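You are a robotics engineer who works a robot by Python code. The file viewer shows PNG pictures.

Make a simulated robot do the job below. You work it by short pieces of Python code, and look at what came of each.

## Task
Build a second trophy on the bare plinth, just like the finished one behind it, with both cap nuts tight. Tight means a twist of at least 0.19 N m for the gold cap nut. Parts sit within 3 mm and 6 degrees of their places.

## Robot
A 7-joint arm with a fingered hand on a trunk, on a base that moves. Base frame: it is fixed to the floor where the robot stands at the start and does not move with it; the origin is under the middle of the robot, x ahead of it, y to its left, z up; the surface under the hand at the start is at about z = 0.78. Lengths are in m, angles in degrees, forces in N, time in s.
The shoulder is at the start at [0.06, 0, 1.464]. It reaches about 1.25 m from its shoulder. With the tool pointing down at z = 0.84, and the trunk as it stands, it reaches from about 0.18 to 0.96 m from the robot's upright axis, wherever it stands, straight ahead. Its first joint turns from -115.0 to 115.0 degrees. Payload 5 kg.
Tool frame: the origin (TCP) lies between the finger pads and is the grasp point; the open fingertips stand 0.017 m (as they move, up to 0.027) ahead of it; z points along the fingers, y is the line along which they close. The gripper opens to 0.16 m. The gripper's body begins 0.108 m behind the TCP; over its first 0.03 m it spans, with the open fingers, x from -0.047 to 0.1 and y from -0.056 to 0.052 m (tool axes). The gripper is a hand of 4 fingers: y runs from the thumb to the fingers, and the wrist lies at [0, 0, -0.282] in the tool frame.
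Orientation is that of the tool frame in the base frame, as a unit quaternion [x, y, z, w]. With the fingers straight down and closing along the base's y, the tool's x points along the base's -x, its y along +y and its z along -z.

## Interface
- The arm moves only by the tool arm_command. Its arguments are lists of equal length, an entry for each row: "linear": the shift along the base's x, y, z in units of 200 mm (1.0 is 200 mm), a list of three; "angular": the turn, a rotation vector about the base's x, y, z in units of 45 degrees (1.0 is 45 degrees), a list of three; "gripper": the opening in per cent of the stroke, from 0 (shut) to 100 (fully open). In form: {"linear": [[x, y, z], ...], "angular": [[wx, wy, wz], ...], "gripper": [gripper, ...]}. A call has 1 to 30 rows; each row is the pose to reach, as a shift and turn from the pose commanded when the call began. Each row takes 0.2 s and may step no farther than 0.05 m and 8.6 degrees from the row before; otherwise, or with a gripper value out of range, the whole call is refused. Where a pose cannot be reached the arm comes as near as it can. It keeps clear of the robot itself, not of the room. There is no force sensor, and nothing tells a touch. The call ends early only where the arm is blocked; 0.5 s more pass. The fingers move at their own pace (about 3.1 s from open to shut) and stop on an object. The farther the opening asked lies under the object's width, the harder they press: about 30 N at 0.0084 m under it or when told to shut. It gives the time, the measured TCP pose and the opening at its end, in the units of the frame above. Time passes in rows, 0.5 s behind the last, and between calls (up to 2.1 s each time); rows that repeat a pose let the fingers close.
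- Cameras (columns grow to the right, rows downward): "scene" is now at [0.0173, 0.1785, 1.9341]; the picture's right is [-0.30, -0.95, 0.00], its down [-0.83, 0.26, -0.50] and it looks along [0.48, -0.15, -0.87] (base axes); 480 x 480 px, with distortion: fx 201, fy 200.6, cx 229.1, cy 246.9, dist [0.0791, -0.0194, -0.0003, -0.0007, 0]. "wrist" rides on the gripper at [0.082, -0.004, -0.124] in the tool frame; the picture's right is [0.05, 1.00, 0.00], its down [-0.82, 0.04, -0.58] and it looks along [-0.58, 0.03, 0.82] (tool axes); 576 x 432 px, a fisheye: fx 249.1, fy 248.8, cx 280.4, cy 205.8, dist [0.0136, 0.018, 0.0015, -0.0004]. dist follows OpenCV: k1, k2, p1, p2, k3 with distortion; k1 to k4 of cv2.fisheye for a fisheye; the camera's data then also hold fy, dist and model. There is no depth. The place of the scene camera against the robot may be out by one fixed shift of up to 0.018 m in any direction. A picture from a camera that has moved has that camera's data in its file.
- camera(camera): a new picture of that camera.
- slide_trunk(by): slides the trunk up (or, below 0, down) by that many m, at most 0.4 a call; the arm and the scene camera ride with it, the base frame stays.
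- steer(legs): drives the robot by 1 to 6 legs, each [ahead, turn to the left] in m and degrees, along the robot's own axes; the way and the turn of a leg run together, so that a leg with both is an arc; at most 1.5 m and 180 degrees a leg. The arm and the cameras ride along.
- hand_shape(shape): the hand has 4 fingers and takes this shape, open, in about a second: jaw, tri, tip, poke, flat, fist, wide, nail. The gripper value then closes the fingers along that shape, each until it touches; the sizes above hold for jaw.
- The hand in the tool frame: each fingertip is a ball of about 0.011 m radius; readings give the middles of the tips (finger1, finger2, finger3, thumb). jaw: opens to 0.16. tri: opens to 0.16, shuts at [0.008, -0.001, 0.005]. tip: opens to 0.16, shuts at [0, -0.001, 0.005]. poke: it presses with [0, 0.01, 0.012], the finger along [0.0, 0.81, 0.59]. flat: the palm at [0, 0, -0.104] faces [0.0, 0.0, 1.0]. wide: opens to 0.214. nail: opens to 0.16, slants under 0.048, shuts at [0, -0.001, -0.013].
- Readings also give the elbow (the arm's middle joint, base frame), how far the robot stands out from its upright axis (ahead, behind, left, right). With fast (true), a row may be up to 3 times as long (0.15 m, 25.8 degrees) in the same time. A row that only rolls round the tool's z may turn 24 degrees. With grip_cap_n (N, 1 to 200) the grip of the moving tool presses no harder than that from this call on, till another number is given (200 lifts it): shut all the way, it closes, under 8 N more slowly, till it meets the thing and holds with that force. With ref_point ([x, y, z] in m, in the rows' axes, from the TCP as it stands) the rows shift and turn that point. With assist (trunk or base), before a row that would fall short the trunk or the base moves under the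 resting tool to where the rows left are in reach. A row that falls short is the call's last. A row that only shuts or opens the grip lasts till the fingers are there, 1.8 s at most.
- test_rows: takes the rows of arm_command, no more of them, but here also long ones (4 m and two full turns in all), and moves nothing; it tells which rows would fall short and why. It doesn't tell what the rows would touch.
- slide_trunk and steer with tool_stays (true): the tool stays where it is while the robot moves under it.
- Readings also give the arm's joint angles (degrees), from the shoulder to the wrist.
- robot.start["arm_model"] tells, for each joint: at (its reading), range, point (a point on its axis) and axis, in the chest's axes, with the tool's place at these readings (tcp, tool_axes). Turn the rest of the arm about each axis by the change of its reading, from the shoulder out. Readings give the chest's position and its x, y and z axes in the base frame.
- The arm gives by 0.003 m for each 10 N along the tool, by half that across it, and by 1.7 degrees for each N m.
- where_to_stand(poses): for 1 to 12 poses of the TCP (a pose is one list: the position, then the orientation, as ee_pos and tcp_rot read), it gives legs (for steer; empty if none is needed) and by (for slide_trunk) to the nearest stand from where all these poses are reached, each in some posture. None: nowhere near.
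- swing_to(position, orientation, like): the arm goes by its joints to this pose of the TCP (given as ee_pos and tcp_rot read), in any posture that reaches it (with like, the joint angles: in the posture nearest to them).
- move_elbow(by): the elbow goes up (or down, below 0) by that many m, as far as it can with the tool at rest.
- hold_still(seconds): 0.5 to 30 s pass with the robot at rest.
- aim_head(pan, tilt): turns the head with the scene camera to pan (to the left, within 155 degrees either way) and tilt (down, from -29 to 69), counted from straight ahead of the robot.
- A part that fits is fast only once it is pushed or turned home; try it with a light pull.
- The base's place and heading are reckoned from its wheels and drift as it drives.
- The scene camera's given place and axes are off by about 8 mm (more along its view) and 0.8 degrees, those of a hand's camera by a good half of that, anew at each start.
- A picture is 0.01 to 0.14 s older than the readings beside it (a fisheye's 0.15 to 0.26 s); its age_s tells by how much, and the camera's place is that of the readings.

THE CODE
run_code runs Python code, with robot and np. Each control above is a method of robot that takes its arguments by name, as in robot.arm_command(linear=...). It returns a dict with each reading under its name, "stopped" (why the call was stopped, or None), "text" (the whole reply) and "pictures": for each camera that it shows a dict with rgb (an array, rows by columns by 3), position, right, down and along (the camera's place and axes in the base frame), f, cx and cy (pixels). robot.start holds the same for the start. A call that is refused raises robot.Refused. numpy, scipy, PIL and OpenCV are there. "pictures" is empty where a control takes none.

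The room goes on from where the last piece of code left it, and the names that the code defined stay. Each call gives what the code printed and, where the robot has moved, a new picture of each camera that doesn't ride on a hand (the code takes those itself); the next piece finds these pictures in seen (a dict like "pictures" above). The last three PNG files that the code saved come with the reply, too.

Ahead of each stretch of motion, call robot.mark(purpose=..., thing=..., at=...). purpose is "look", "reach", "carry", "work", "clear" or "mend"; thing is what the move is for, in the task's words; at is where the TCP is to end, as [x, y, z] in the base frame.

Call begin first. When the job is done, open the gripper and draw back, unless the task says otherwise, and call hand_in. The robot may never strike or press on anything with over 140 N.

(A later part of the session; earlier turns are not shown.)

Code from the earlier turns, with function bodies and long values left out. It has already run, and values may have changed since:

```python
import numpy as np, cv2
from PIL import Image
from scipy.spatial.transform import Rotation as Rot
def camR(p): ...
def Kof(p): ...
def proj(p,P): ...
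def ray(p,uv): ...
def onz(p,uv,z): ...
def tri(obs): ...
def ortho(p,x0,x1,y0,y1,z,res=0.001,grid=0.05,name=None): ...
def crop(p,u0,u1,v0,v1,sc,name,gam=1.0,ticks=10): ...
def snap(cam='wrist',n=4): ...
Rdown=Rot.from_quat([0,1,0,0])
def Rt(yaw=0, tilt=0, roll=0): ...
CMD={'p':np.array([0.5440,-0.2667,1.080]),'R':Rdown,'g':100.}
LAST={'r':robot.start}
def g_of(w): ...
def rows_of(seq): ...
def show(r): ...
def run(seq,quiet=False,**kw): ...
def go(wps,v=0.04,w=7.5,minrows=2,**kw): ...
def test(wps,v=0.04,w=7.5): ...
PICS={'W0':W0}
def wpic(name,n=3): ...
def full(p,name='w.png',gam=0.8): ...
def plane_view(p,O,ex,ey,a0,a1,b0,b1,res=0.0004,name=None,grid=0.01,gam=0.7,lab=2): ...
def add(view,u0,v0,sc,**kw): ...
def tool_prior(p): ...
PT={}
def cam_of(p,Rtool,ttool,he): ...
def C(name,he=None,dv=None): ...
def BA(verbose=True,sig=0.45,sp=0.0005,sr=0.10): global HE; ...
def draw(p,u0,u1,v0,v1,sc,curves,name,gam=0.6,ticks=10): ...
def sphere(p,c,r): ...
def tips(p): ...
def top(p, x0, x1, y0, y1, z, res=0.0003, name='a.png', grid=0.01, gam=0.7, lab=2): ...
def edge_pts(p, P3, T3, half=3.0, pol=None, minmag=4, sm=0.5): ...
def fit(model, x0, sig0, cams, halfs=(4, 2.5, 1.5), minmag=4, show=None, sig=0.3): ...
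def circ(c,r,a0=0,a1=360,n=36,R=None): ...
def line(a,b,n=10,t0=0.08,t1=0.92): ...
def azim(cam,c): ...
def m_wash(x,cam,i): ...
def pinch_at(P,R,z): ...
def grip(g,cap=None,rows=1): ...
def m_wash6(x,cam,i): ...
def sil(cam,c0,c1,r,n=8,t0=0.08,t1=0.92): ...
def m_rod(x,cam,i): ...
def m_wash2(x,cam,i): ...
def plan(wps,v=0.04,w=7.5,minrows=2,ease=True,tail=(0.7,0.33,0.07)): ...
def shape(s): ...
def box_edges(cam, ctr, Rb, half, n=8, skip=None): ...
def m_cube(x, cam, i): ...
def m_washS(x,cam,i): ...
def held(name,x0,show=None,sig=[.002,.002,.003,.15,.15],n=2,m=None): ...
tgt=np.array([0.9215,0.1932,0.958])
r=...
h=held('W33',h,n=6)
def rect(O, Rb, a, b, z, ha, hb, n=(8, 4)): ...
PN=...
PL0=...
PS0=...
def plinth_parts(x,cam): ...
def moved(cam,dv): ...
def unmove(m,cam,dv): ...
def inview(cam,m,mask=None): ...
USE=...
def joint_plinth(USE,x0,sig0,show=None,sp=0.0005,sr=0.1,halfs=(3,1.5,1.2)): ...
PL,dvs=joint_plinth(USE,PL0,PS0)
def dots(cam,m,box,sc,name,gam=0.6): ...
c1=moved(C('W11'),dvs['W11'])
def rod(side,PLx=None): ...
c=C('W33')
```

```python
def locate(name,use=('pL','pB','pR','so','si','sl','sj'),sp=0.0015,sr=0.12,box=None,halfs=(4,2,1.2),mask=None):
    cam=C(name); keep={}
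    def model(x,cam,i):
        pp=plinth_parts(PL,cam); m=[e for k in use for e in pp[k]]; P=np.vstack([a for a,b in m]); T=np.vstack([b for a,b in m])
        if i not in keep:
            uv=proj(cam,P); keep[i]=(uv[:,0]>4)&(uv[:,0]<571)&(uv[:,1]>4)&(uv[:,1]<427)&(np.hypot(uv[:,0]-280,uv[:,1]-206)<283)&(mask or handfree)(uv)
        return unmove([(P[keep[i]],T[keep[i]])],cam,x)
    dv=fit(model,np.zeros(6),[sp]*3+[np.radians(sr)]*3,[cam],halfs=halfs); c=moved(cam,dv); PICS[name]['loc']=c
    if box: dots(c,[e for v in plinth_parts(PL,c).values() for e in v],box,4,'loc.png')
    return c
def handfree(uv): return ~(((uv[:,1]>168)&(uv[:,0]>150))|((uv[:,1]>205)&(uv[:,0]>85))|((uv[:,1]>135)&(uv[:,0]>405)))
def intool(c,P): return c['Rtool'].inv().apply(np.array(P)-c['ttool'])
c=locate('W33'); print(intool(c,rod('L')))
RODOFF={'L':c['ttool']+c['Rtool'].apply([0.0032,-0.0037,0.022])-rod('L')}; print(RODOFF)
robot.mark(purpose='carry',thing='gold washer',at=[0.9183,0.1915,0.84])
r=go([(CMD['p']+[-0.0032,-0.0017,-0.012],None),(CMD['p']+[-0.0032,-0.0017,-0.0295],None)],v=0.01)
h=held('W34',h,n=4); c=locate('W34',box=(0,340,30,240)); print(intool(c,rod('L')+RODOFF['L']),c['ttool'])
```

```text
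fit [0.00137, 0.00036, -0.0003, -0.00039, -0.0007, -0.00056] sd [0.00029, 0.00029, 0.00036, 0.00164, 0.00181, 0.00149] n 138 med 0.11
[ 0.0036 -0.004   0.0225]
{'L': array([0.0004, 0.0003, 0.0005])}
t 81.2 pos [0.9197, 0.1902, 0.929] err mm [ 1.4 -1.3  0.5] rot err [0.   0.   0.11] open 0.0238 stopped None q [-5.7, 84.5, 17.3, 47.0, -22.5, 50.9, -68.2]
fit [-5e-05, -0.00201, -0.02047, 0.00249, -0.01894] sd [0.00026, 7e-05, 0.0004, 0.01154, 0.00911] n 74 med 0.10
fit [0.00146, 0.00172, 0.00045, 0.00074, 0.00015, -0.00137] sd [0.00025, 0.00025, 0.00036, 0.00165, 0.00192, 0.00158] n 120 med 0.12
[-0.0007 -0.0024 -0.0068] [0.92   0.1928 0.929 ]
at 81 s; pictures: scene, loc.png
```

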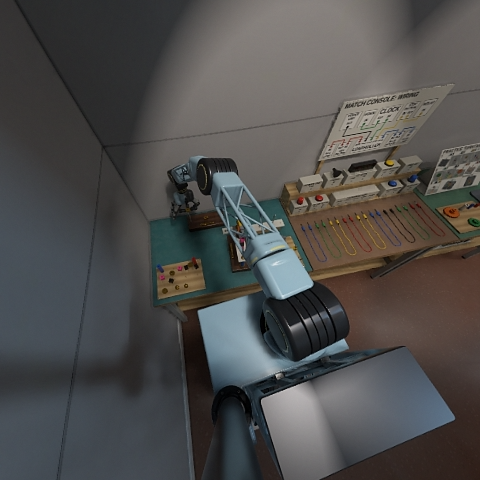

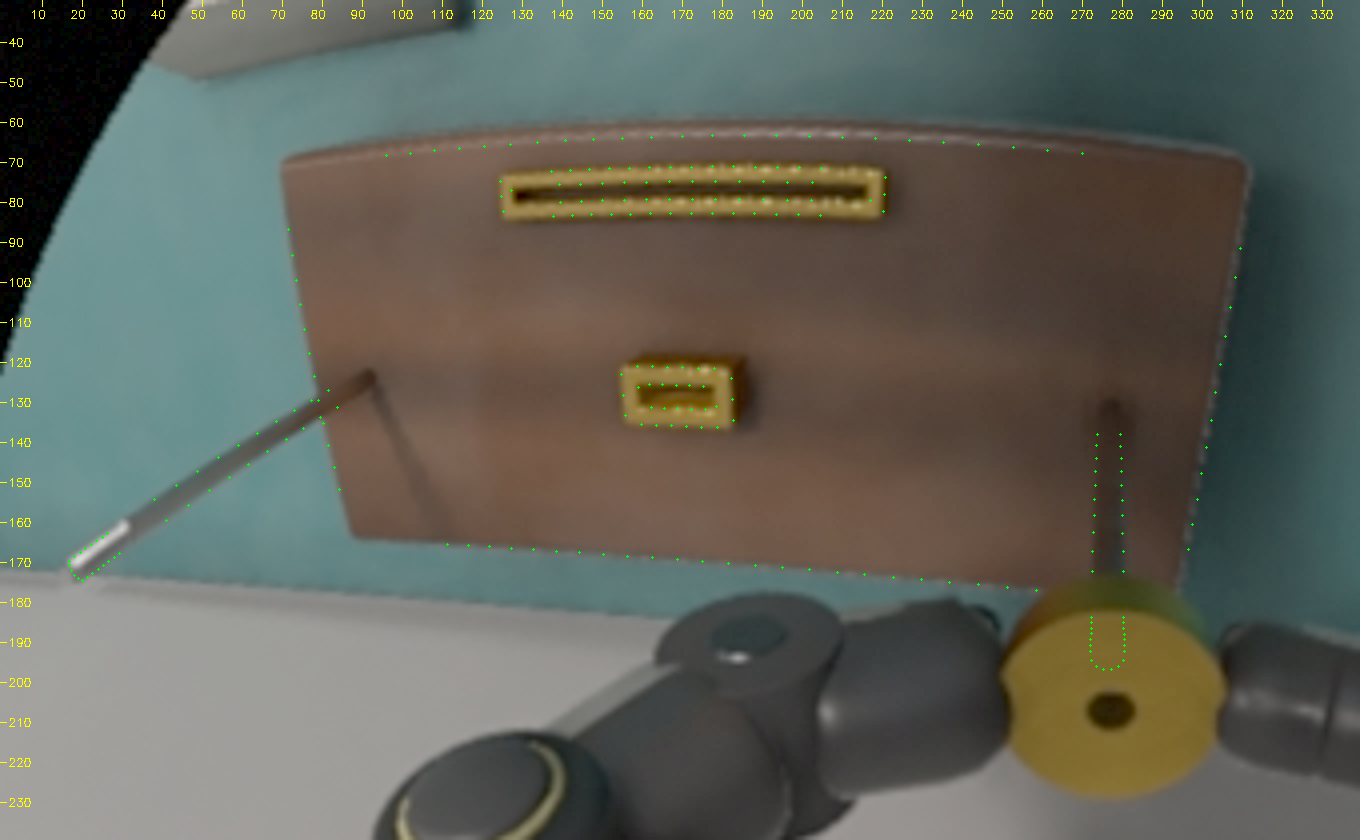

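```python
p=CMD['p']+[0.0005,-0.0003,0]
r=go([(p+[0,0,-0.001],None),(p+[0,0,-0.009],None)],v=0.004)
h=held('W35',h,n=3,show='a.png'); c=locate('W35'); print(intool(c,rod('L')+RODOFF['L']),c['ttool'])
```

```text
t 82.1 pos [0.9189, 0.1907, 0.9203] err mm [ 0.1 -0.5  0.8] rot err [0.   0.   0.11] open 0.0238 stopped None q [-5.9, 85.5, 17.3, 45.9, -22.5, 51.0, -68.3]
fit [0.00021, -0.00201, -0.02085, 0.00389, -0.01337] sd [0.00028, 7e-05, 0.00042, 0.01137, 0.00927] n 74 med 0.10
fit [0.00081, 0.00107, 0.00174, 8e-05, 0.00024, -0.00172] sd [0.00024, 0.00023, 0.00035, 0.00161, 0.00191, 0.00158] n 121 med 0.14
[-0.0006 -0.0017 -0.0141] [0.9201 0.1922 0.9218]
at 82 s; pictures: scene, a.png
```

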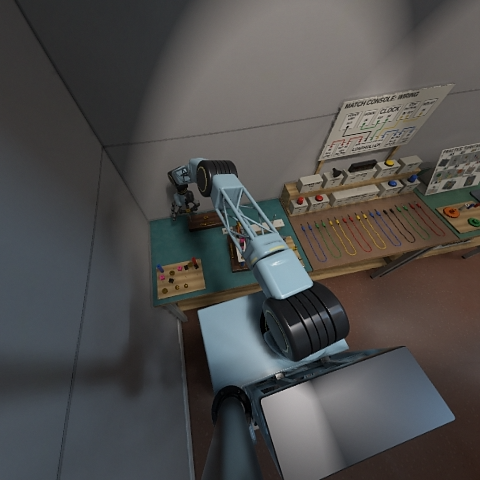

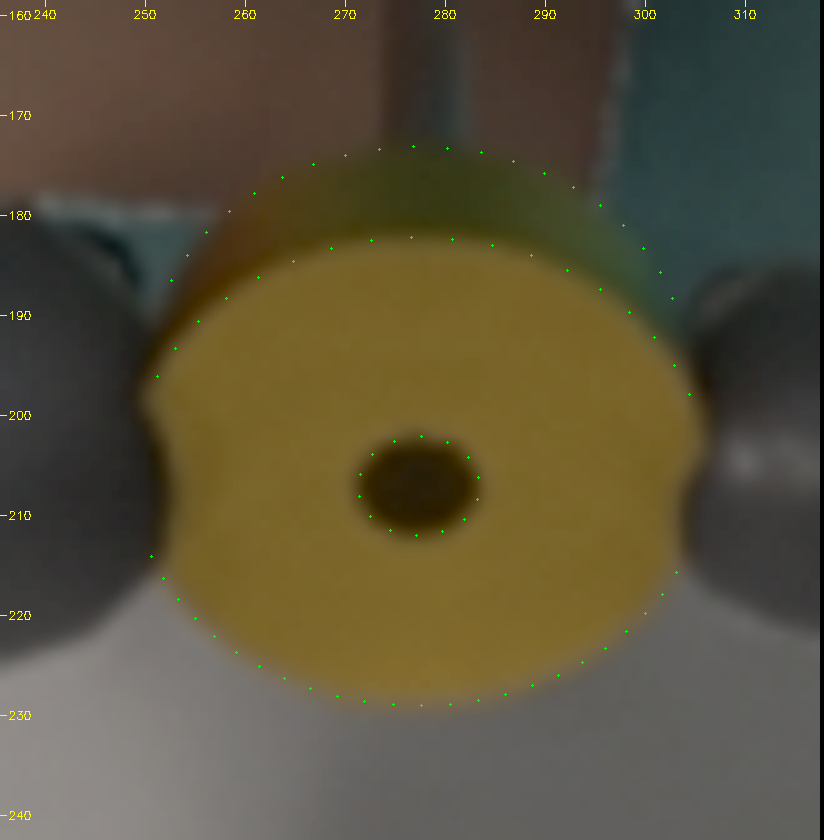

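```python
r=go([(CMD['p']+[0,0,-0.007],None)],v=0.004)
h=held('W36',h,n=3,show='a.png'); c=locate('W36'); print(intool(c,rod('L')+RODOFF['L']),c['ttool'])
```

```text
t 83.1 pos [0.9194, 0.1911, 0.911] err mm [ 0.6 -0.1 -1.5] rot err [0.   0.   0.11] open 0.0238 stopped None q [-6.0, 86.4, 17.3, 45.1, -22.5, 50.9, -68.5]
fit [0.00017, -0.00194, -0.02079, 0.0058, -0.01376] sd [0.00027, 8e-05, 0.00042, 0.01195, 0.00963] n 69 med 0.11
fit [0.00075, 0.00065, 5e-05, 0.00059, 8e-05, -0.00155] sd [0.00022, 0.00021, 0.00033, 0.00157, 0.00188, 0.00155] n 117 med 0.12
[-0.0007 -0.0015 -0.0242] [0.92   0.192  0.9117]
at 83 s; pictures: scene, a.png
```

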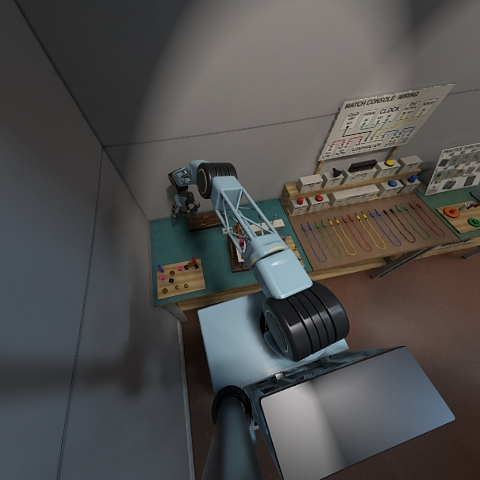

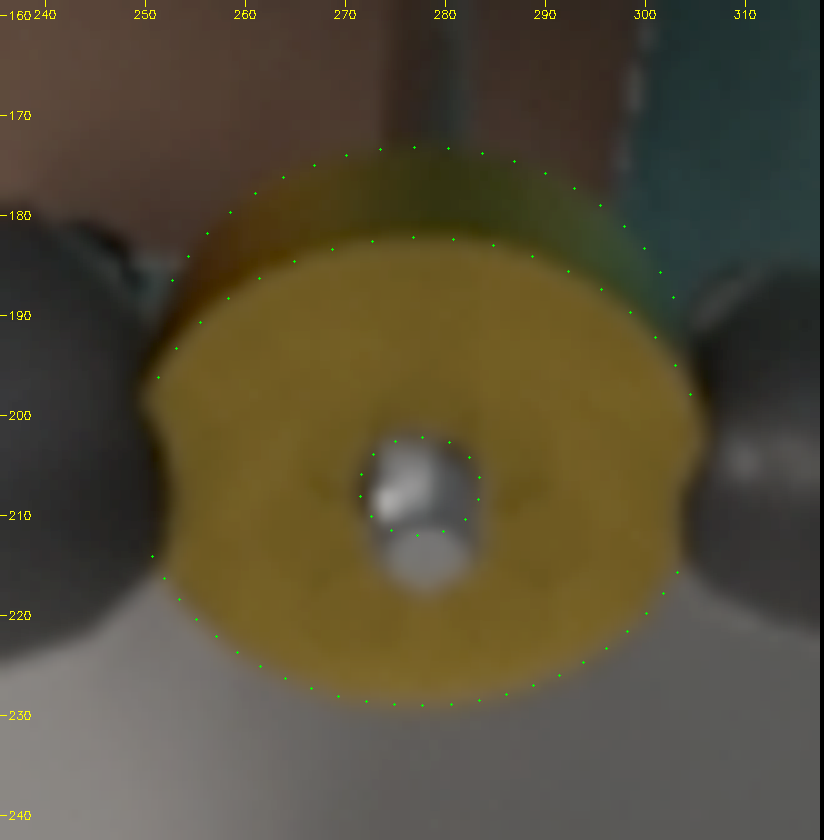

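```python
PLACE_L=CMD['p'].copy()
p=CMD['p'].copy(); p[2]=0.840
r=go([(p,None)],v=0.022)
robot.mark(purpose='clear',thing='gold washer',at=[p[0],p[1],0.96])
r=grip(g_of(0.040))
wpic('W37',2); crop(C('W37'),180,380,120,300,5,'a.png',0.6)
tgt=np.array([0.6025,0.2363,0.875])
robot.mark(purpose='reach',thing='red column',at=[0.6025,0.2363,0.843])
r=go([(p+[0,0,0.11],None),(p+[-0.06,0.01,0.13],None),([0.66,0.23,0.935],None,g_of(0.036)),(tgt,None,g_of(0.036))],v=[0.035,0.04,0.045,0.03])
W38=wpic('W38',4); full(W38)
def m_tube0(x,cam,i):
    t=np.array(x[:3]); b=t-[0,0,x[5]]; a=azim(cam,t)
    return [circ(t,x[3],n=30),circ(t,x[4],n=12),circ(b,x[3],a-60,a+60,8)]+sil(cam,t,b,x[3],8,0.15,0.7)
xt=fit(m_tube0,np.r_[PT['red'],0.0105,0.0033,0.075],[.002,.002,.001,.001,.0005,.002],[C('W3'),C('W4'),C('W38')],halfs=(4,2,1.5),show='b.png')
xt1=fit(m_tube0,xt,[.002,.002,.0005,1e-5,1e-5,1e-4],[C('W38')],halfs=(3,1.5)); print(intool(C('W38'),xt1[:3]))
```

```text
t 84.7 pos [0.9185, 0.1907, 0.8397] err mm [-0.3 -0.5 -0.3] rot err [0.   0.   0.11] open 0.0234 stopped None q [-7.3, 95.7, 17.4, 34.1, -22.2, 52.1, -70.6]
t 86.4 pos [0.9174, 0.1915, 0.8389] err mm [-1.4  0.3 -1.1] rot err [0.   0.   0.11] open 0.0393 stopped None q [-7.3, 95.5, 17.4, 34.5, -22.2, 51.8, -70.4]
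[[0.0296, 0.1254, -0.0154], [0.0006, 0.0303, -0.0115], [-0.0301, 0.1219, -0.0124], [0.0001, -0.0322, -0.0131]]
t 89.7 pos [0.6042, 0.2361, 0.8763] err mm [ 1.7 -0.2  1.3] rot err [0.   0.   0.11] open 0.0357 stopped None q [-19.6, 69.0, 4.7, 102.6, -27.6, 9.5, -41.7]
fit [0.60235, 0.23426, 0.86726, 0.01086, 0.00333, 0.07534] sd [0.00013, 7e-05, 0.00023, 5e-05, 8e-05, 0.00047] n 160 med 0.20
fit [0.60112, 0.23266, 0.86743, 0.01086, 0.00333, 0.07534] sd [0.00025, 8e-05, 0.00043, 1e-05, 1e-05, 0.0001] n 59 med 0.22
[ 0.0022 -0.0036  0.0082]
at 90 s; pictures: scene, a.png, w.png, b.png
```

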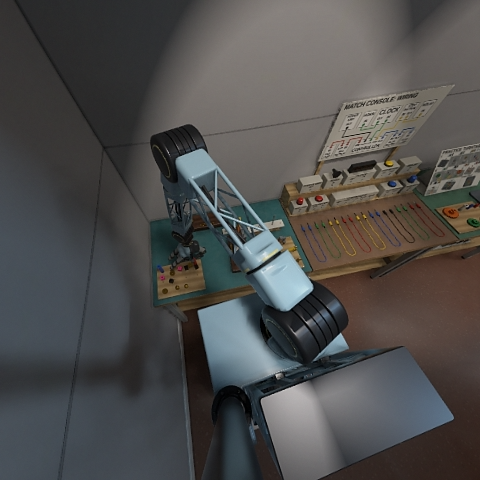

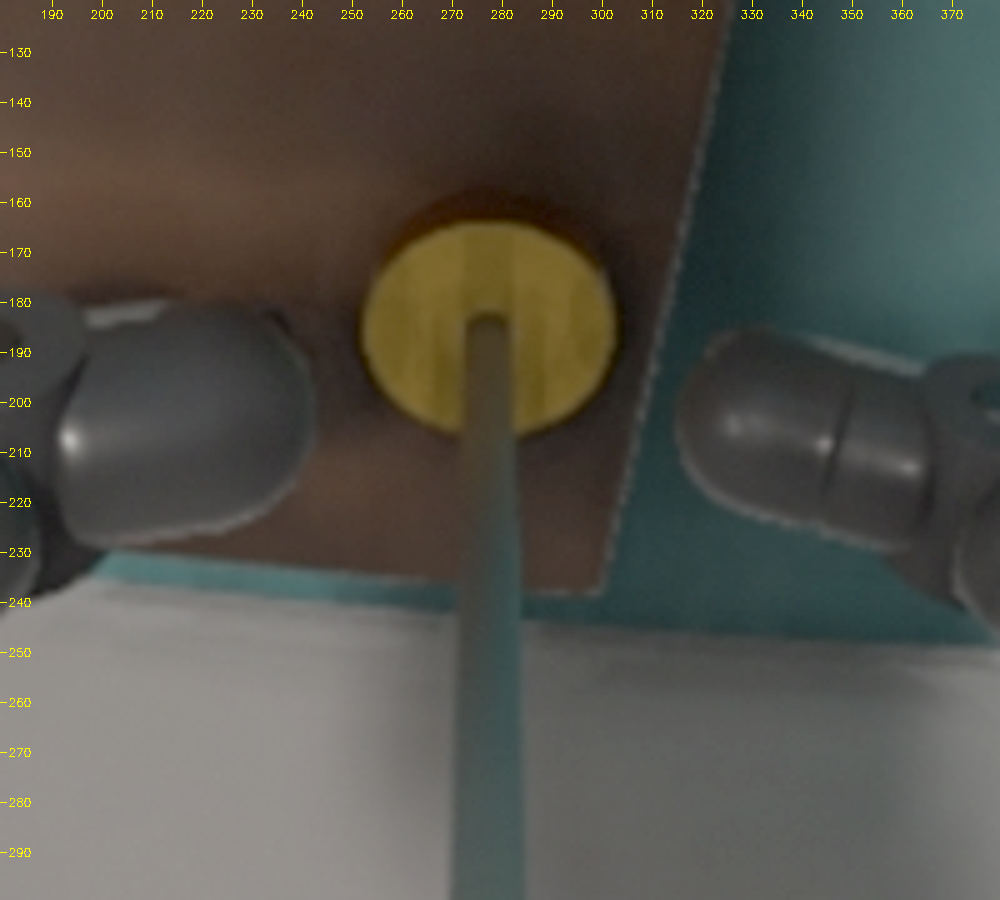

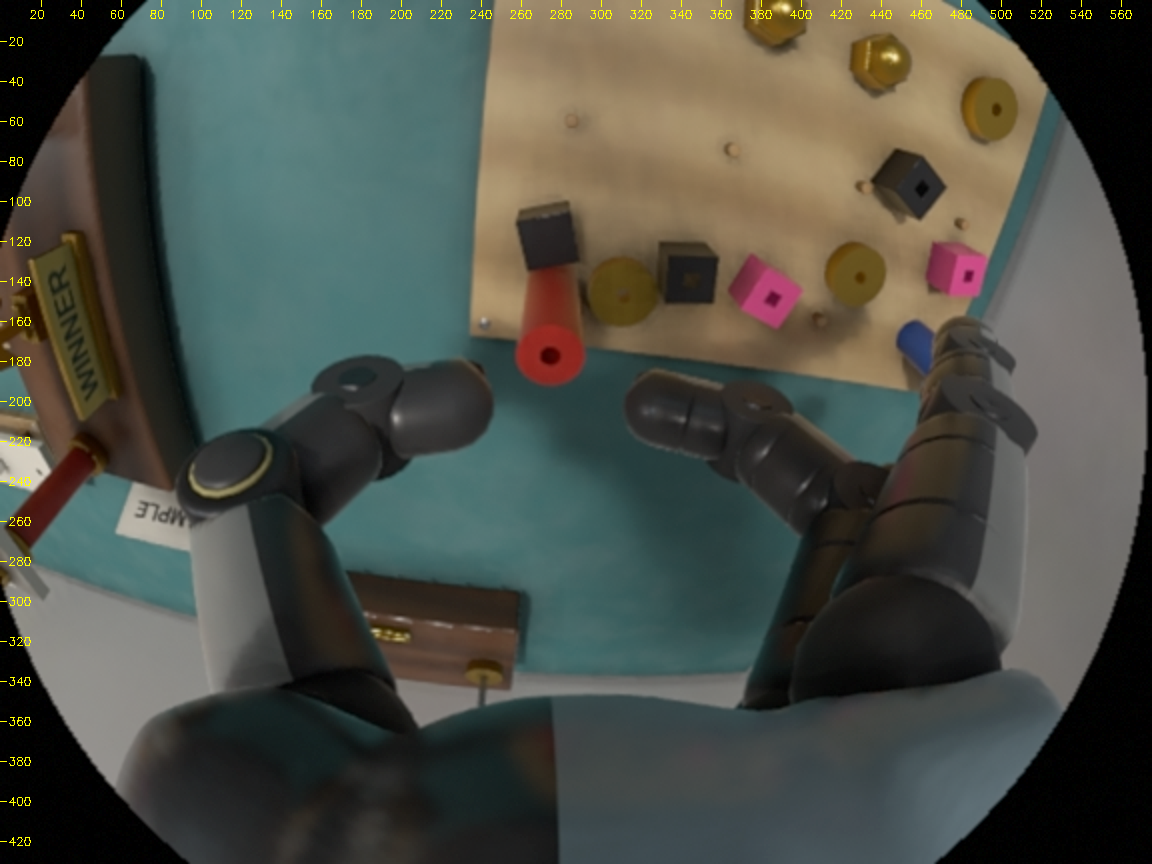

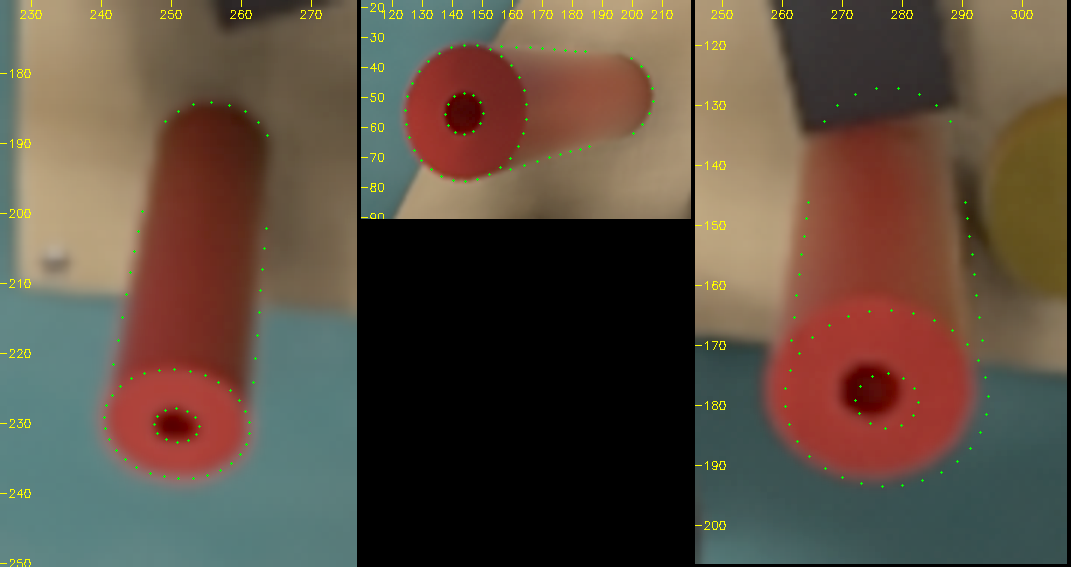

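```python
t=intool(C('W38'),xt1[:3]); R=CMD['R']
p=CMD['p']+R.apply([t[0],t[1]+0.002,t[2]+0.025])
r=go([(p+[0,0,0.018],None),(p,None)],v=0.014)
TR,TL=0.01086,0.0753
def m_tubeH(x,cam,i):
    Rw=cam['Rtool']*Rot.from_rotvec([x[3],x[4],0])*Rdown.inv(); t=cam['ttool']+cam['Rtool'].apply(x[:3]); b=t+Rw.apply([0,0,-TL])
    m=[circ(t,TR,-70,70,16,Rw),circ(t,TR,110,250,14,Rw),circ(t,0.0033,n=12,R=Rw)]+sil(cam,t,b,TR,10,0.35,0.95)
    return m+([circ(b,TR,110,250,14,Rw)] if BOT else [])
BOT=False
h=held('W39',[0,-0.002,-0.025,0,0],sig=[.002,.002,.002,.005,.005],m=m_tubeH)
if abs(h[0])>0.0008:
    p=CMD['p']+R.apply([h[0],0,0]); r=run([(p,R,CMD['g'])],quiet=True)
r=grip(0,6,rows=3)
robot.mark(purpose='carry',thing='red column',at=[0.9188,0.1912,0.885])
r=go([(p+[0,0,0.035],None)],v=0.012); print(r['fingertips'])
BOT=True
h=held('W40',h,m=m_tubeH,show='a.png',n=4)
```

```text
t 90.8 pos [0.6002, 0.2354, 0.8419] err mm [-0.1  0.7  0.1] rot err [0.   0.   0.11] open 0.0357 stopped None q [-20.2, 72.7, 3.8, 100.3, -27.7, 7.9, -41.3]
fit [-0.00156, -0.00152, -0.02702, -0.00425, -0.00025] sd [0.00043, 8e-05, 0.00054, 0.00261, 0.00453] n 60 med 0.12
t 93.5 pos [0.603, 0.2349, 0.843] err mm [1.1 0.2 1.2] rot err [0.   0.   0.11] open 0.0153 stopped None q [-20.1, 72.7, 3.9, 100.1, -27.8, 8.1, -41.4]
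[[0.0305, 0.1031, 0.0015], [-0.0002, 0.017, -0.0123], [-0.0299, 0.1027, 0.0004], [-0.0001, -0.0222, -0.0138]]
t 94.7 pos [0.602, 0.2347, 0.8759] err mm [ 0.1 -0.  -0.9] rot err [-0.   -0.11  0.11] open 0.0152 stopped None q [-19.6, 68.9, 4.6, 102.9, -27.8, 9.2, -41.5]
[[0.0303, 0.0957, 0.0055], [-0.0002, 0.017, -0.0123], [-0.03, 0.0946, 0.0044], [-0.0001, -0.0222, -0.0138]]
fit [0.00018, -0.00218, -0.02793, 0.00353, -0.0049] sd [0.00035, 8e-05, 0.00044, 0.00215, 0.00327] n 74 med 0.14
at 95 s; pictures: scene, a.png
```

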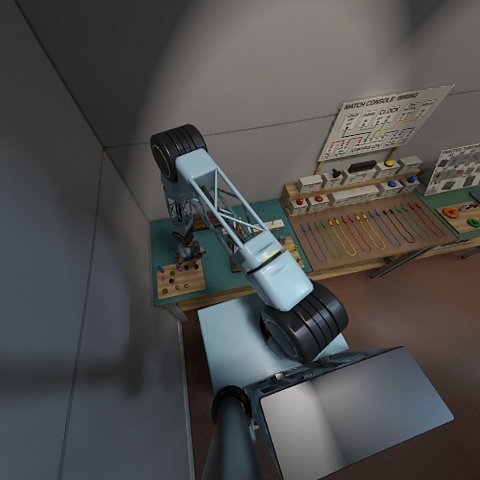

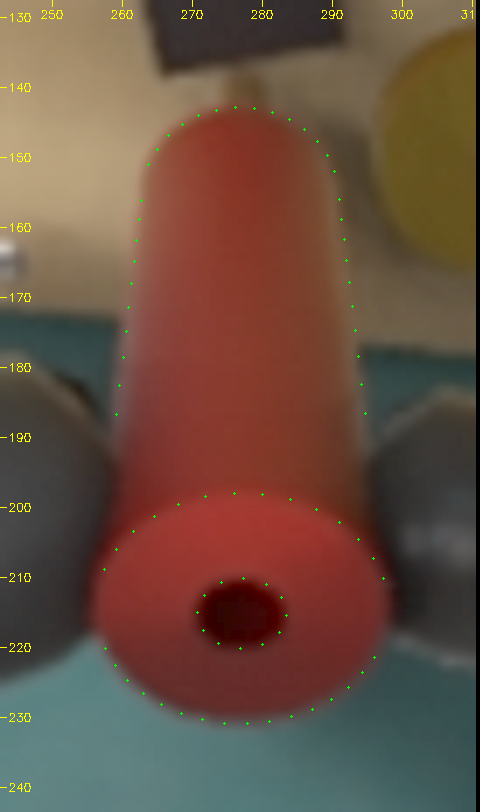

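```python
def tubebot(h): return np.array(h[:3])+Rot.from_rotvec([h[3],h[4],0]).apply([0,0,TL])
b=tubebot(h); tgt=np.array([PLACE_L[0]+b[0],PLACE_L[1]-(b[1]+0.002),0.936+0.010+b[2]])
r=go([([0.66,0.227,0.96],None),(tgt+[-0.04,0.004,0.012],None),(tgt,None)],v=[0.035,0.04,0.02])
h=held('W41',h,m=m_tubeH,show='a.png',n=4); c=locate('W41',box=(25,340,30,240)); b=tubebot(h)
print('rod',intool(c,rod('L')+RODOFF['L']),'bottom',b,np.degrees((c['Rtool']*Rdown.inv()).as_rotvec()))
```

```text
t 97.6 pos [0.9187, 0.1918, 0.9939] err mm [0.1 0.2 0.5] rot err [0.   0.11 0.11] open 0.0152 stopped None q [-4.2, 78.6, 19.6, 52.3, -24.5, 52.4, -66.4]
fit [0.00016, -0.00211, -0.02797, 0.00576, -0.00184] sd [0.00035, 8e-05, 0.00044, 0.00203, 0.00328] n 76 med 0.16
fit [-0.00059, 0.00014, 0.00135, -0.00049, 0.00046, -0.00205] sd [0.00036, 0.00034, 0.00044, 0.00169, 0.00187, 0.00156] n 135 med 0.13
rod [-0.0033 -0.0016  0.059 ] bottom [ 0.     -0.0025  0.0473] [-0.0164  0.1172  0.0169]
at 98 s; pictures: scene, a.png, loc.png
```

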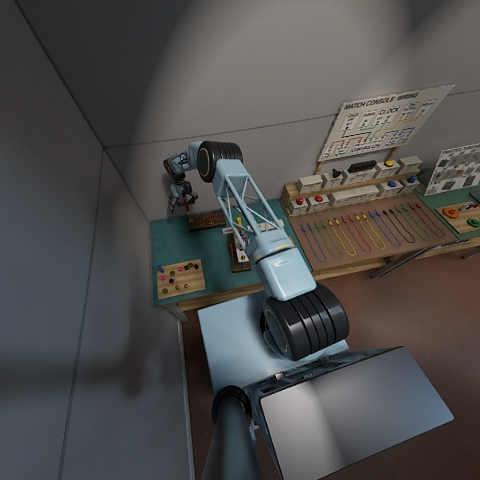

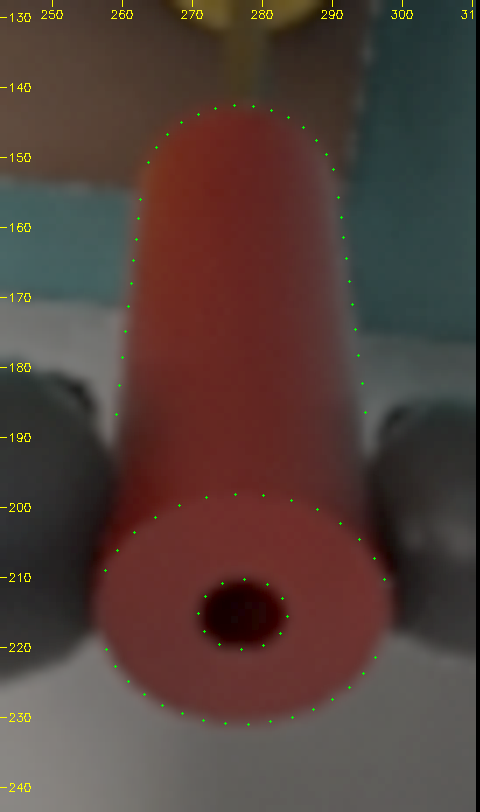

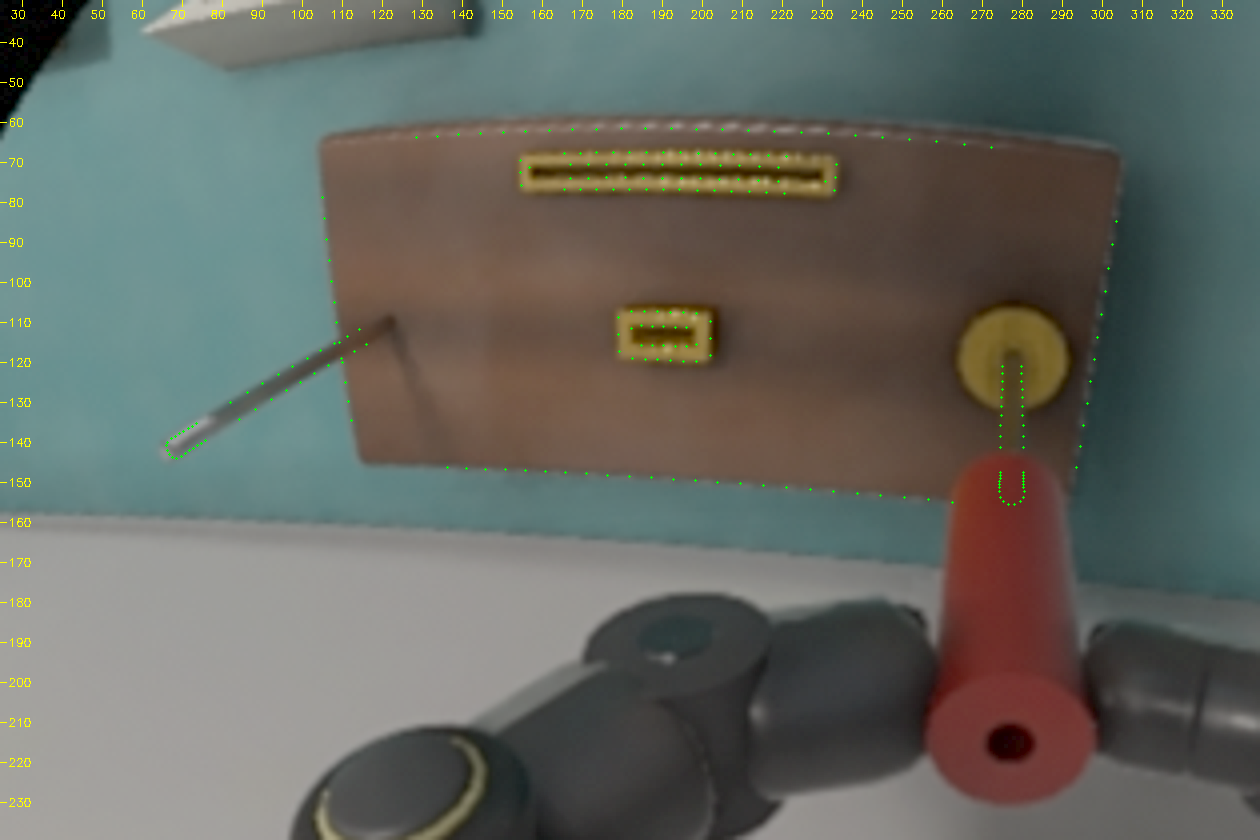

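```python
old=PICS['W41']
h=held('W41b',h,m=m_tubeH,n=6); c=locate('W41b'); b=tubebot(h)
print('rod',intool(c,rod('L')+RODOFF['L']),'bottom',b,np.degrees((c['Rtool']*Rdown.inv()).as_rotvec()),c['ttool'],old['position'],PICS['W41b']['position'],old['age_s'],PICS['W41b']['age_s'])
```

```text
fit [0.00021, -0.0021, -0.02803, 0.00567, -0.00211] sd [0.00034, 8e-05, 0.00044, 0.00205, 0.00322] n 76 med 0.16
fit [-0.00059, 0.00018, 0.0014, -0.00046, 0.00055, -0.00199] sd [0.00036, 0.00034, 0.00044, 0.00169, 0.00187, 0.00155] n 136 med 0.13
rod [-0.0033 -0.0017  0.0591] bottom [ 0.0001 -0.0025  0.0473] [-0.0151  0.1224  0.0202] [0.9175 0.1921 0.995 ] [0.8355 0.1875 1.1175] [0.8355 0.1875 1.1175] 0.244 0.244
at 98 s; pictures: none, as the robot has not moved
```

```python
r=go([(CMD['p']+[0.0020,0.0006,-0.007],None)],v=0.003)
h=held('W42',h,m=m_tubeH,n=4); c=locate('W42'); b=tubebot(h)
print('rod',intool(c,rod('L')+RODOFF['L']),'bottom',b,np.degrees((c['Rtool']*Rdown.inv()).as_rotvec()),c['ttool'],CMD['p'])
```

```text
t 98.6 pos [0.9206, 0.1927, 0.9871] err mm [-0.   0.5  0.7] rot err [0.   0.   0.11] open 0.0152 stopped None q [-4.4, 79.6, 19.5, 51.0, -24.5, 52.6, -66.7]
fit [0.00017, -0.00213, -0.02796, 0.0044, -0.00338] sd [0.00035, 8e-05, 0.00044, 0.00199, 0.00351] n 76 med 0.13
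fit [0.00053, 0.00047, -6e-05, -0.00036, -0.00055, -0.00187] sd [0.00035, 0.00034, 0.00041, 0.0017, 0.00186, 0.00157] n 136 med 0.11
rod [ 0.0003 -0.0025  0.0514] bottom [-0.0001 -0.0025  0.0473] [ 0.0039 -0.0269  0.0079] [0.921  0.193  0.9872] [0.9206 0.1922 0.9864]
at 99 s; pictures: scene
```

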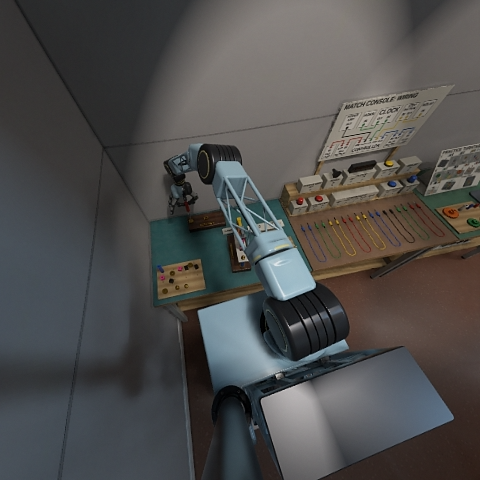

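```python
def go(wps,v=0.04,w=7.5,minrows=2,settle=0,**kw):
    seq=plan(wps,v,w,minrows); return run(seq+[seq[-1]]*settle,**kw)
p=CMD['p']+[-0.0006,0,0]
r=go([(p+[0,0,-0.001],None),(p+[0,0,-0.011],None)],v=0.004)
h=held('W43',h,m=m_tubeH,n=3); c=locate('W43'); b=tubebot(h)
print('rod',intool(c,rod('L')+RODOFF['L']),'bottom',b,c['ttool'],CMD['p'])
```

```text
t 99.9 pos [0.9205, 0.192, 0.9754] err mm [ 0.5 -0.2  0. ] rot err [0.   0.   0.11] open 0.0147 stopped None q [-4.6, 80.7, 19.4, 50.2, -24.5, 52.3, -66.8]
fit [0.00018, -0.00261, -0.02662, -0.00239, 0.0077] sd [0.00067, 0.00016, 0.00093, 0.00358, 0.01666] n 31 med 0.20
fit [0.00144, 0.00114, 0.00062, -0.00018, -0.00013, -0.00152] sd [0.00033, 0.00031, 0.0004, 0.00167, 0.00186, 0.00155] n 134 med 0.12
rod [ 0.0008 -0.0027  0.0403] bottom [ 0.0008 -0.0024  0.0487] [0.9215 0.1932 0.9762] [0.92   0.1922 0.9754]
at 100 s; pictures: scene
```

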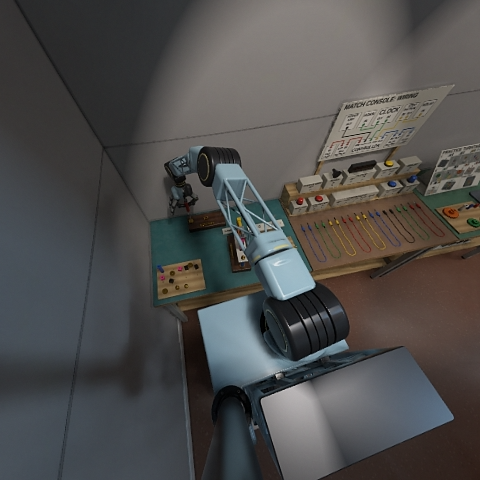

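```python
a=crop(C('W42'),235,325,100,250,6,None,0.6); b_=crop(C('W43'),235,325,100,250,6,None,0.6); Image.fromarray(np.hstack([a,b_])).save('a.png'); print(LAST['r']['fingertips'])
```

```text
[[0.0303, 0.0957, 0.0055], [-0.0003, 0.0156, -0.0136], [-0.03, 0.0946, 0.0044], [-0.0002, -0.0214, -0.0138]]
at 100 s; pictures: a.png
```

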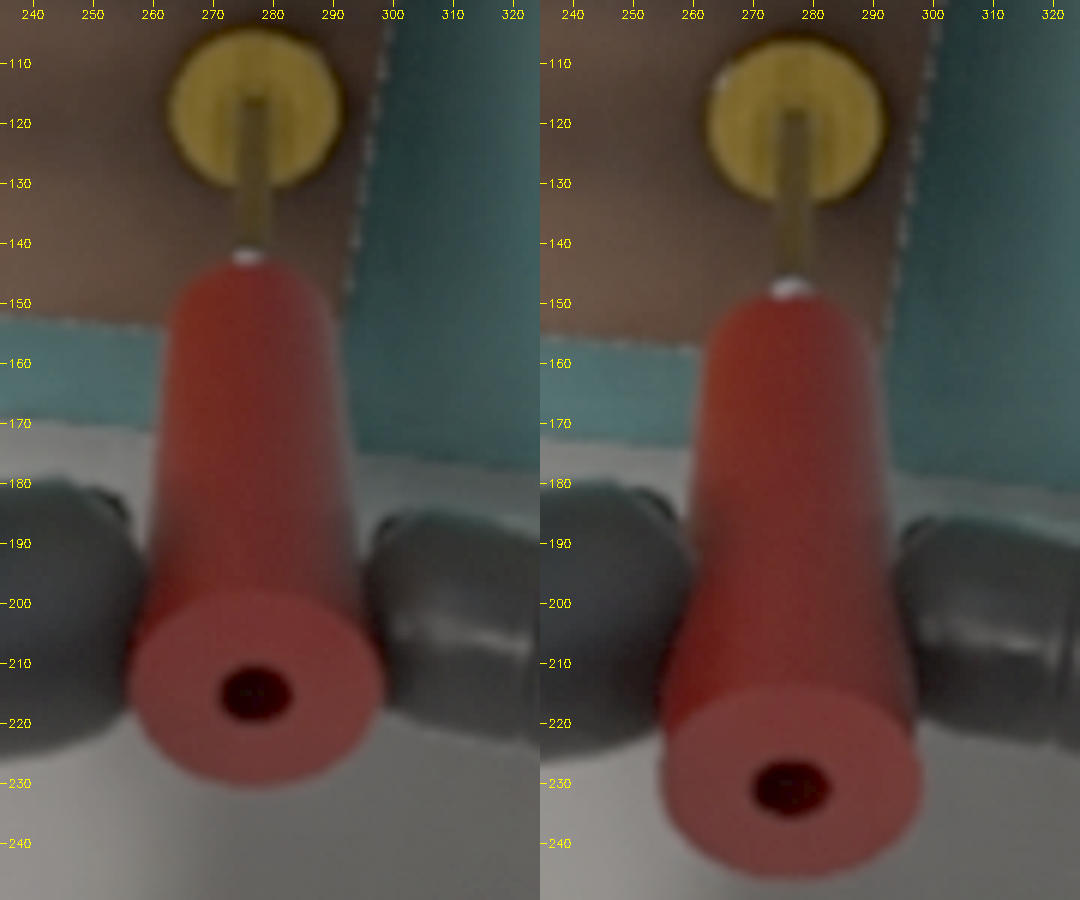

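```python
h=held('W43',[-0.002,-0.0024,-0.037,0,0.03],m=m_tubeH,n=6,show='a.png',sig=[.004,.002,.004,.1,.15]); h=fit(m_tubeH,h,[.004,.002,.004,.1,.15],[C('W43')],halfs=(4,2,1.2),show='a.png'); c=locate('W43'); b=tubebot(h)
print('rod',intool(c,rod('L')+RODOFF['L']),'bottom',b)
# washer on the rod as a second reference
def m_washR(x,cam,i):
    a=azim(cam,x[:3]); return [circ(x[:3],0.0156,a+20,a+160,20),circ(x[:3],0.0156,a+200,a+340,20)]
for k in ('W41','W42','W43'):
    c=PICS[k]['loc'] if 'loc' in PICS[k] else locate(k)
    w=fit(m_washR,np.r_[rod('L')[:2],0.8335],[.002,.002,.002],[c],halfs=(3,1.5)); print(k,w,intool(c,w))
crop(C('W43'),255,300,95,160,16,'b.png',0.6,5);
```

```text
fit [-0.0011, -0.00245, -0.03881, 0.00121, 0.01677] sd [0.00033, 7e-05, 0.00037, 0.00192, 0.00362] n 74 med 0.11
fit [-0.00109, -0.00245, -0.03883, 0.00115, 0.0161] sd [0.00033, 7e-05, 0.00037, 0.00193, 0.00364] n 71 med 0.11
fit [0.00143, 0.00113, 0.00057, -0.00025, -0.00013, -0.00145] sd [0.00033, 0.00031, 0.0004, 0.00167, 0.00185, 0.00156] n 134 med 0.11
rod [ 0.0008 -0.0027  0.0402] bottom [ 0.0001 -0.0025  0.0365]
fit [0.92011, 0.19062, 0.8358] sd [0.00042, 0.00013, 0.00137] n 40 med 0.11
W41 [0.9201 0.1906 0.8358] [-0.0029 -0.0014  0.1591]
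fit [0.92019, 0.19046, 0.83567] sd [0.00041, 0.00013, 0.00134] n 40 med 0.10
W42 [0.9202 0.1905 0.8357] [ 0.0009 -0.0025  0.1516]
fit [0.92025, 0.19065, 0.83532] sd [0.0004, 0.00013, 0.00129] n 40 med 0.07
W43 [0.9202 0.1907 0.8353] [ 0.0013 -0.0025  0.1408]
at 100 s; pictures: a.png, b.png
```

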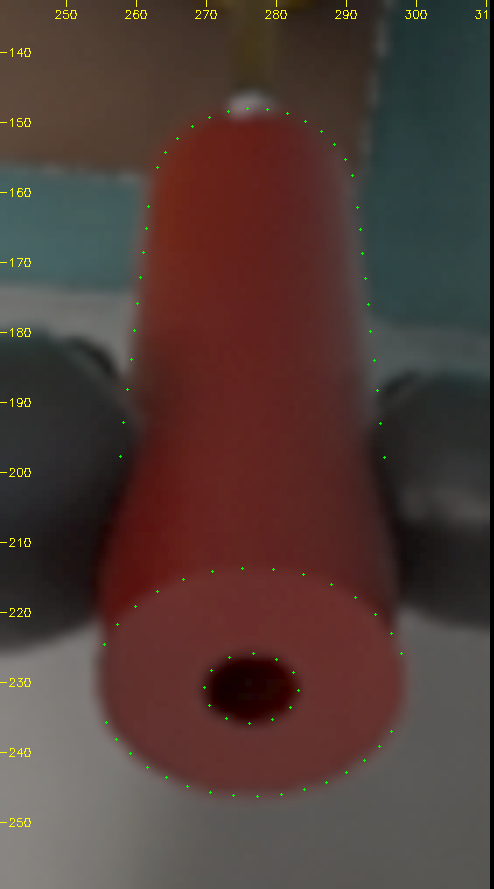

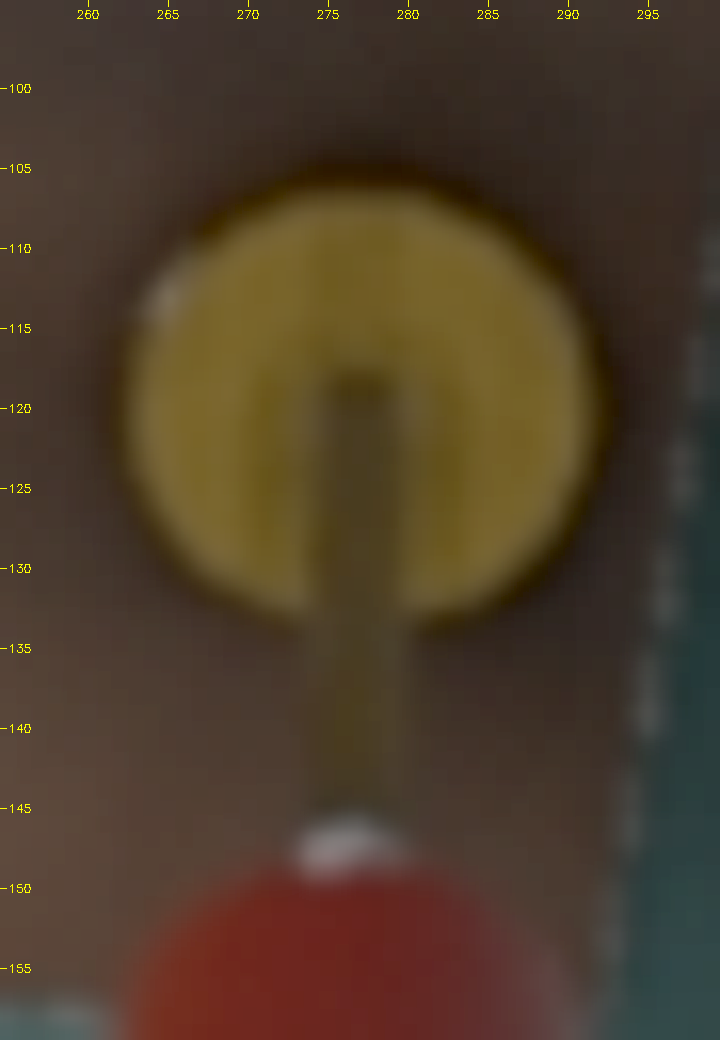

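```python
robot.mark(purpose='mend',thing='red column',at=[0.9182,0.1922,0.885])
TR=0.011
r=go([(CMD['p']+[-0.0003,0,0.0015],None),(CMD['p']+[-0.0019,-0.0001,0.002],None)],v=0.002,settle=1)
h=held('W44',h,m=m_tubeH,n=6,sig=[.003,.002,.003,.1,.1]); c=locate('W44'); b=tubebot(h)
print('rod',intool(c,rod('L')+RODOFF['L']),'bottom',b,c['ttool'],CMD['p'])
```

```text
t 100.8 pos [0.9184, 0.1916, 0.9766] err mm [ 0.3 -0.5 -0.8] rot err [-0.   -0.11  0.11] open 0.014 stopped None q [-4.5, 80.2, 19.4, 51.0, -24.5, 51.9, -66.6]
fit [-0.00193, -0.0023, -0.03737, 0.0162, 0.02331] sd [0.00034, 8e-05, 0.00038, 0.00192, 0.00339] n 73 med 0.14
fit [0.00167, 0.0011, 0.00086, -9e-05, -0.00019, -0.0014] sd [0.00033, 0.0003, 0.00039, 0.00165, 0.00185, 0.00152] n 137 med 0.12
rod [-0.0003 -0.0026  0.0419] bottom [-0.0002 -0.0035  0.0379] [0.9204 0.1931 0.9777] [0.9181 0.1921 0.9774]
at 101 s; pictures: scene
```

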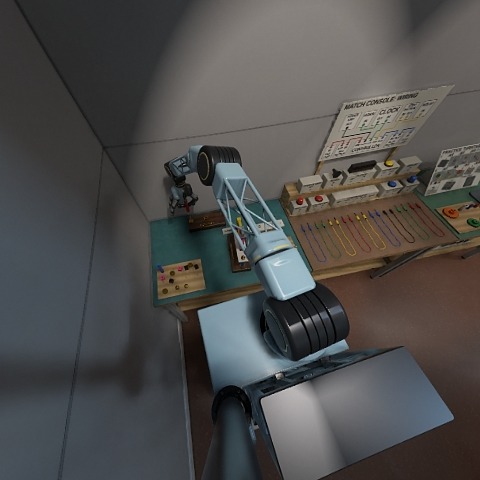

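```python
p=CMD['p']+[-0.0002,0.0008,0]
r=go([(p+[0,0,-0.0005],None),(p+[0,0,-0.008],None)],v=0.003,settle=1)
h0=h.copy(); h=held('W45',h,m=m_tubeH,n=6,sig=[.003,.002,.004,.1,.1]); h=fit(m_tubeH,h,[.004,.002,.004,.1,.15],[C('W45')],halfs=(6,3,1.2),show='a.png'); c=locate('W45'); b=tubebot(h)
print('rod',intool(c,rod('L')+RODOFF['L']),'bottom',b,c['ttool'],CMD['p'])
a=crop(C('W44'),235,325,100,260,6,None,0.6); b_=crop(C('W45'),235,325,100,260,6,None,0.6); Image.fromarray(np.hstack([a,b_])).save('b.png')
```

```text
t 102.1 pos [0.919, 0.1932, 0.9697] err mm [1.1 0.3 0.3] rot err [0.   0.   0.11] open 0.014 stopped None q [-4.7, 80.9, 19.3, 50.5, -24.6, 51.7, -66.6]
fit [-0.00181, -0.00232, -0.03737, 0.01417, 0.02037] sd [0.00033, 7e-05, 0.00038, 0.00191, 0.00306] n 73 med 0.13
fit [-0.00181, -0.00232, -0.03738, 0.01415, 0.02038] sd [0.00033, 7e-05, 0.00038, 0.00192, 0.00306] n 73 med 0.12
fit [0.0008, 0.00082, -0.00064, -5e-05, -6e-05, -0.00168] sd [0.00031, 0.0003, 0.00038, 0.00166, 0.00184, 0.00153] n 137 med 0.13
rod [-0.0019 -0.0035  0.0331] bottom [-0.0003 -0.0034  0.0379] [0.9188 0.1939 0.969 ] [0.9179 0.1929 0.9694]
at 102 s; pictures: scene, a.png, b.png
```

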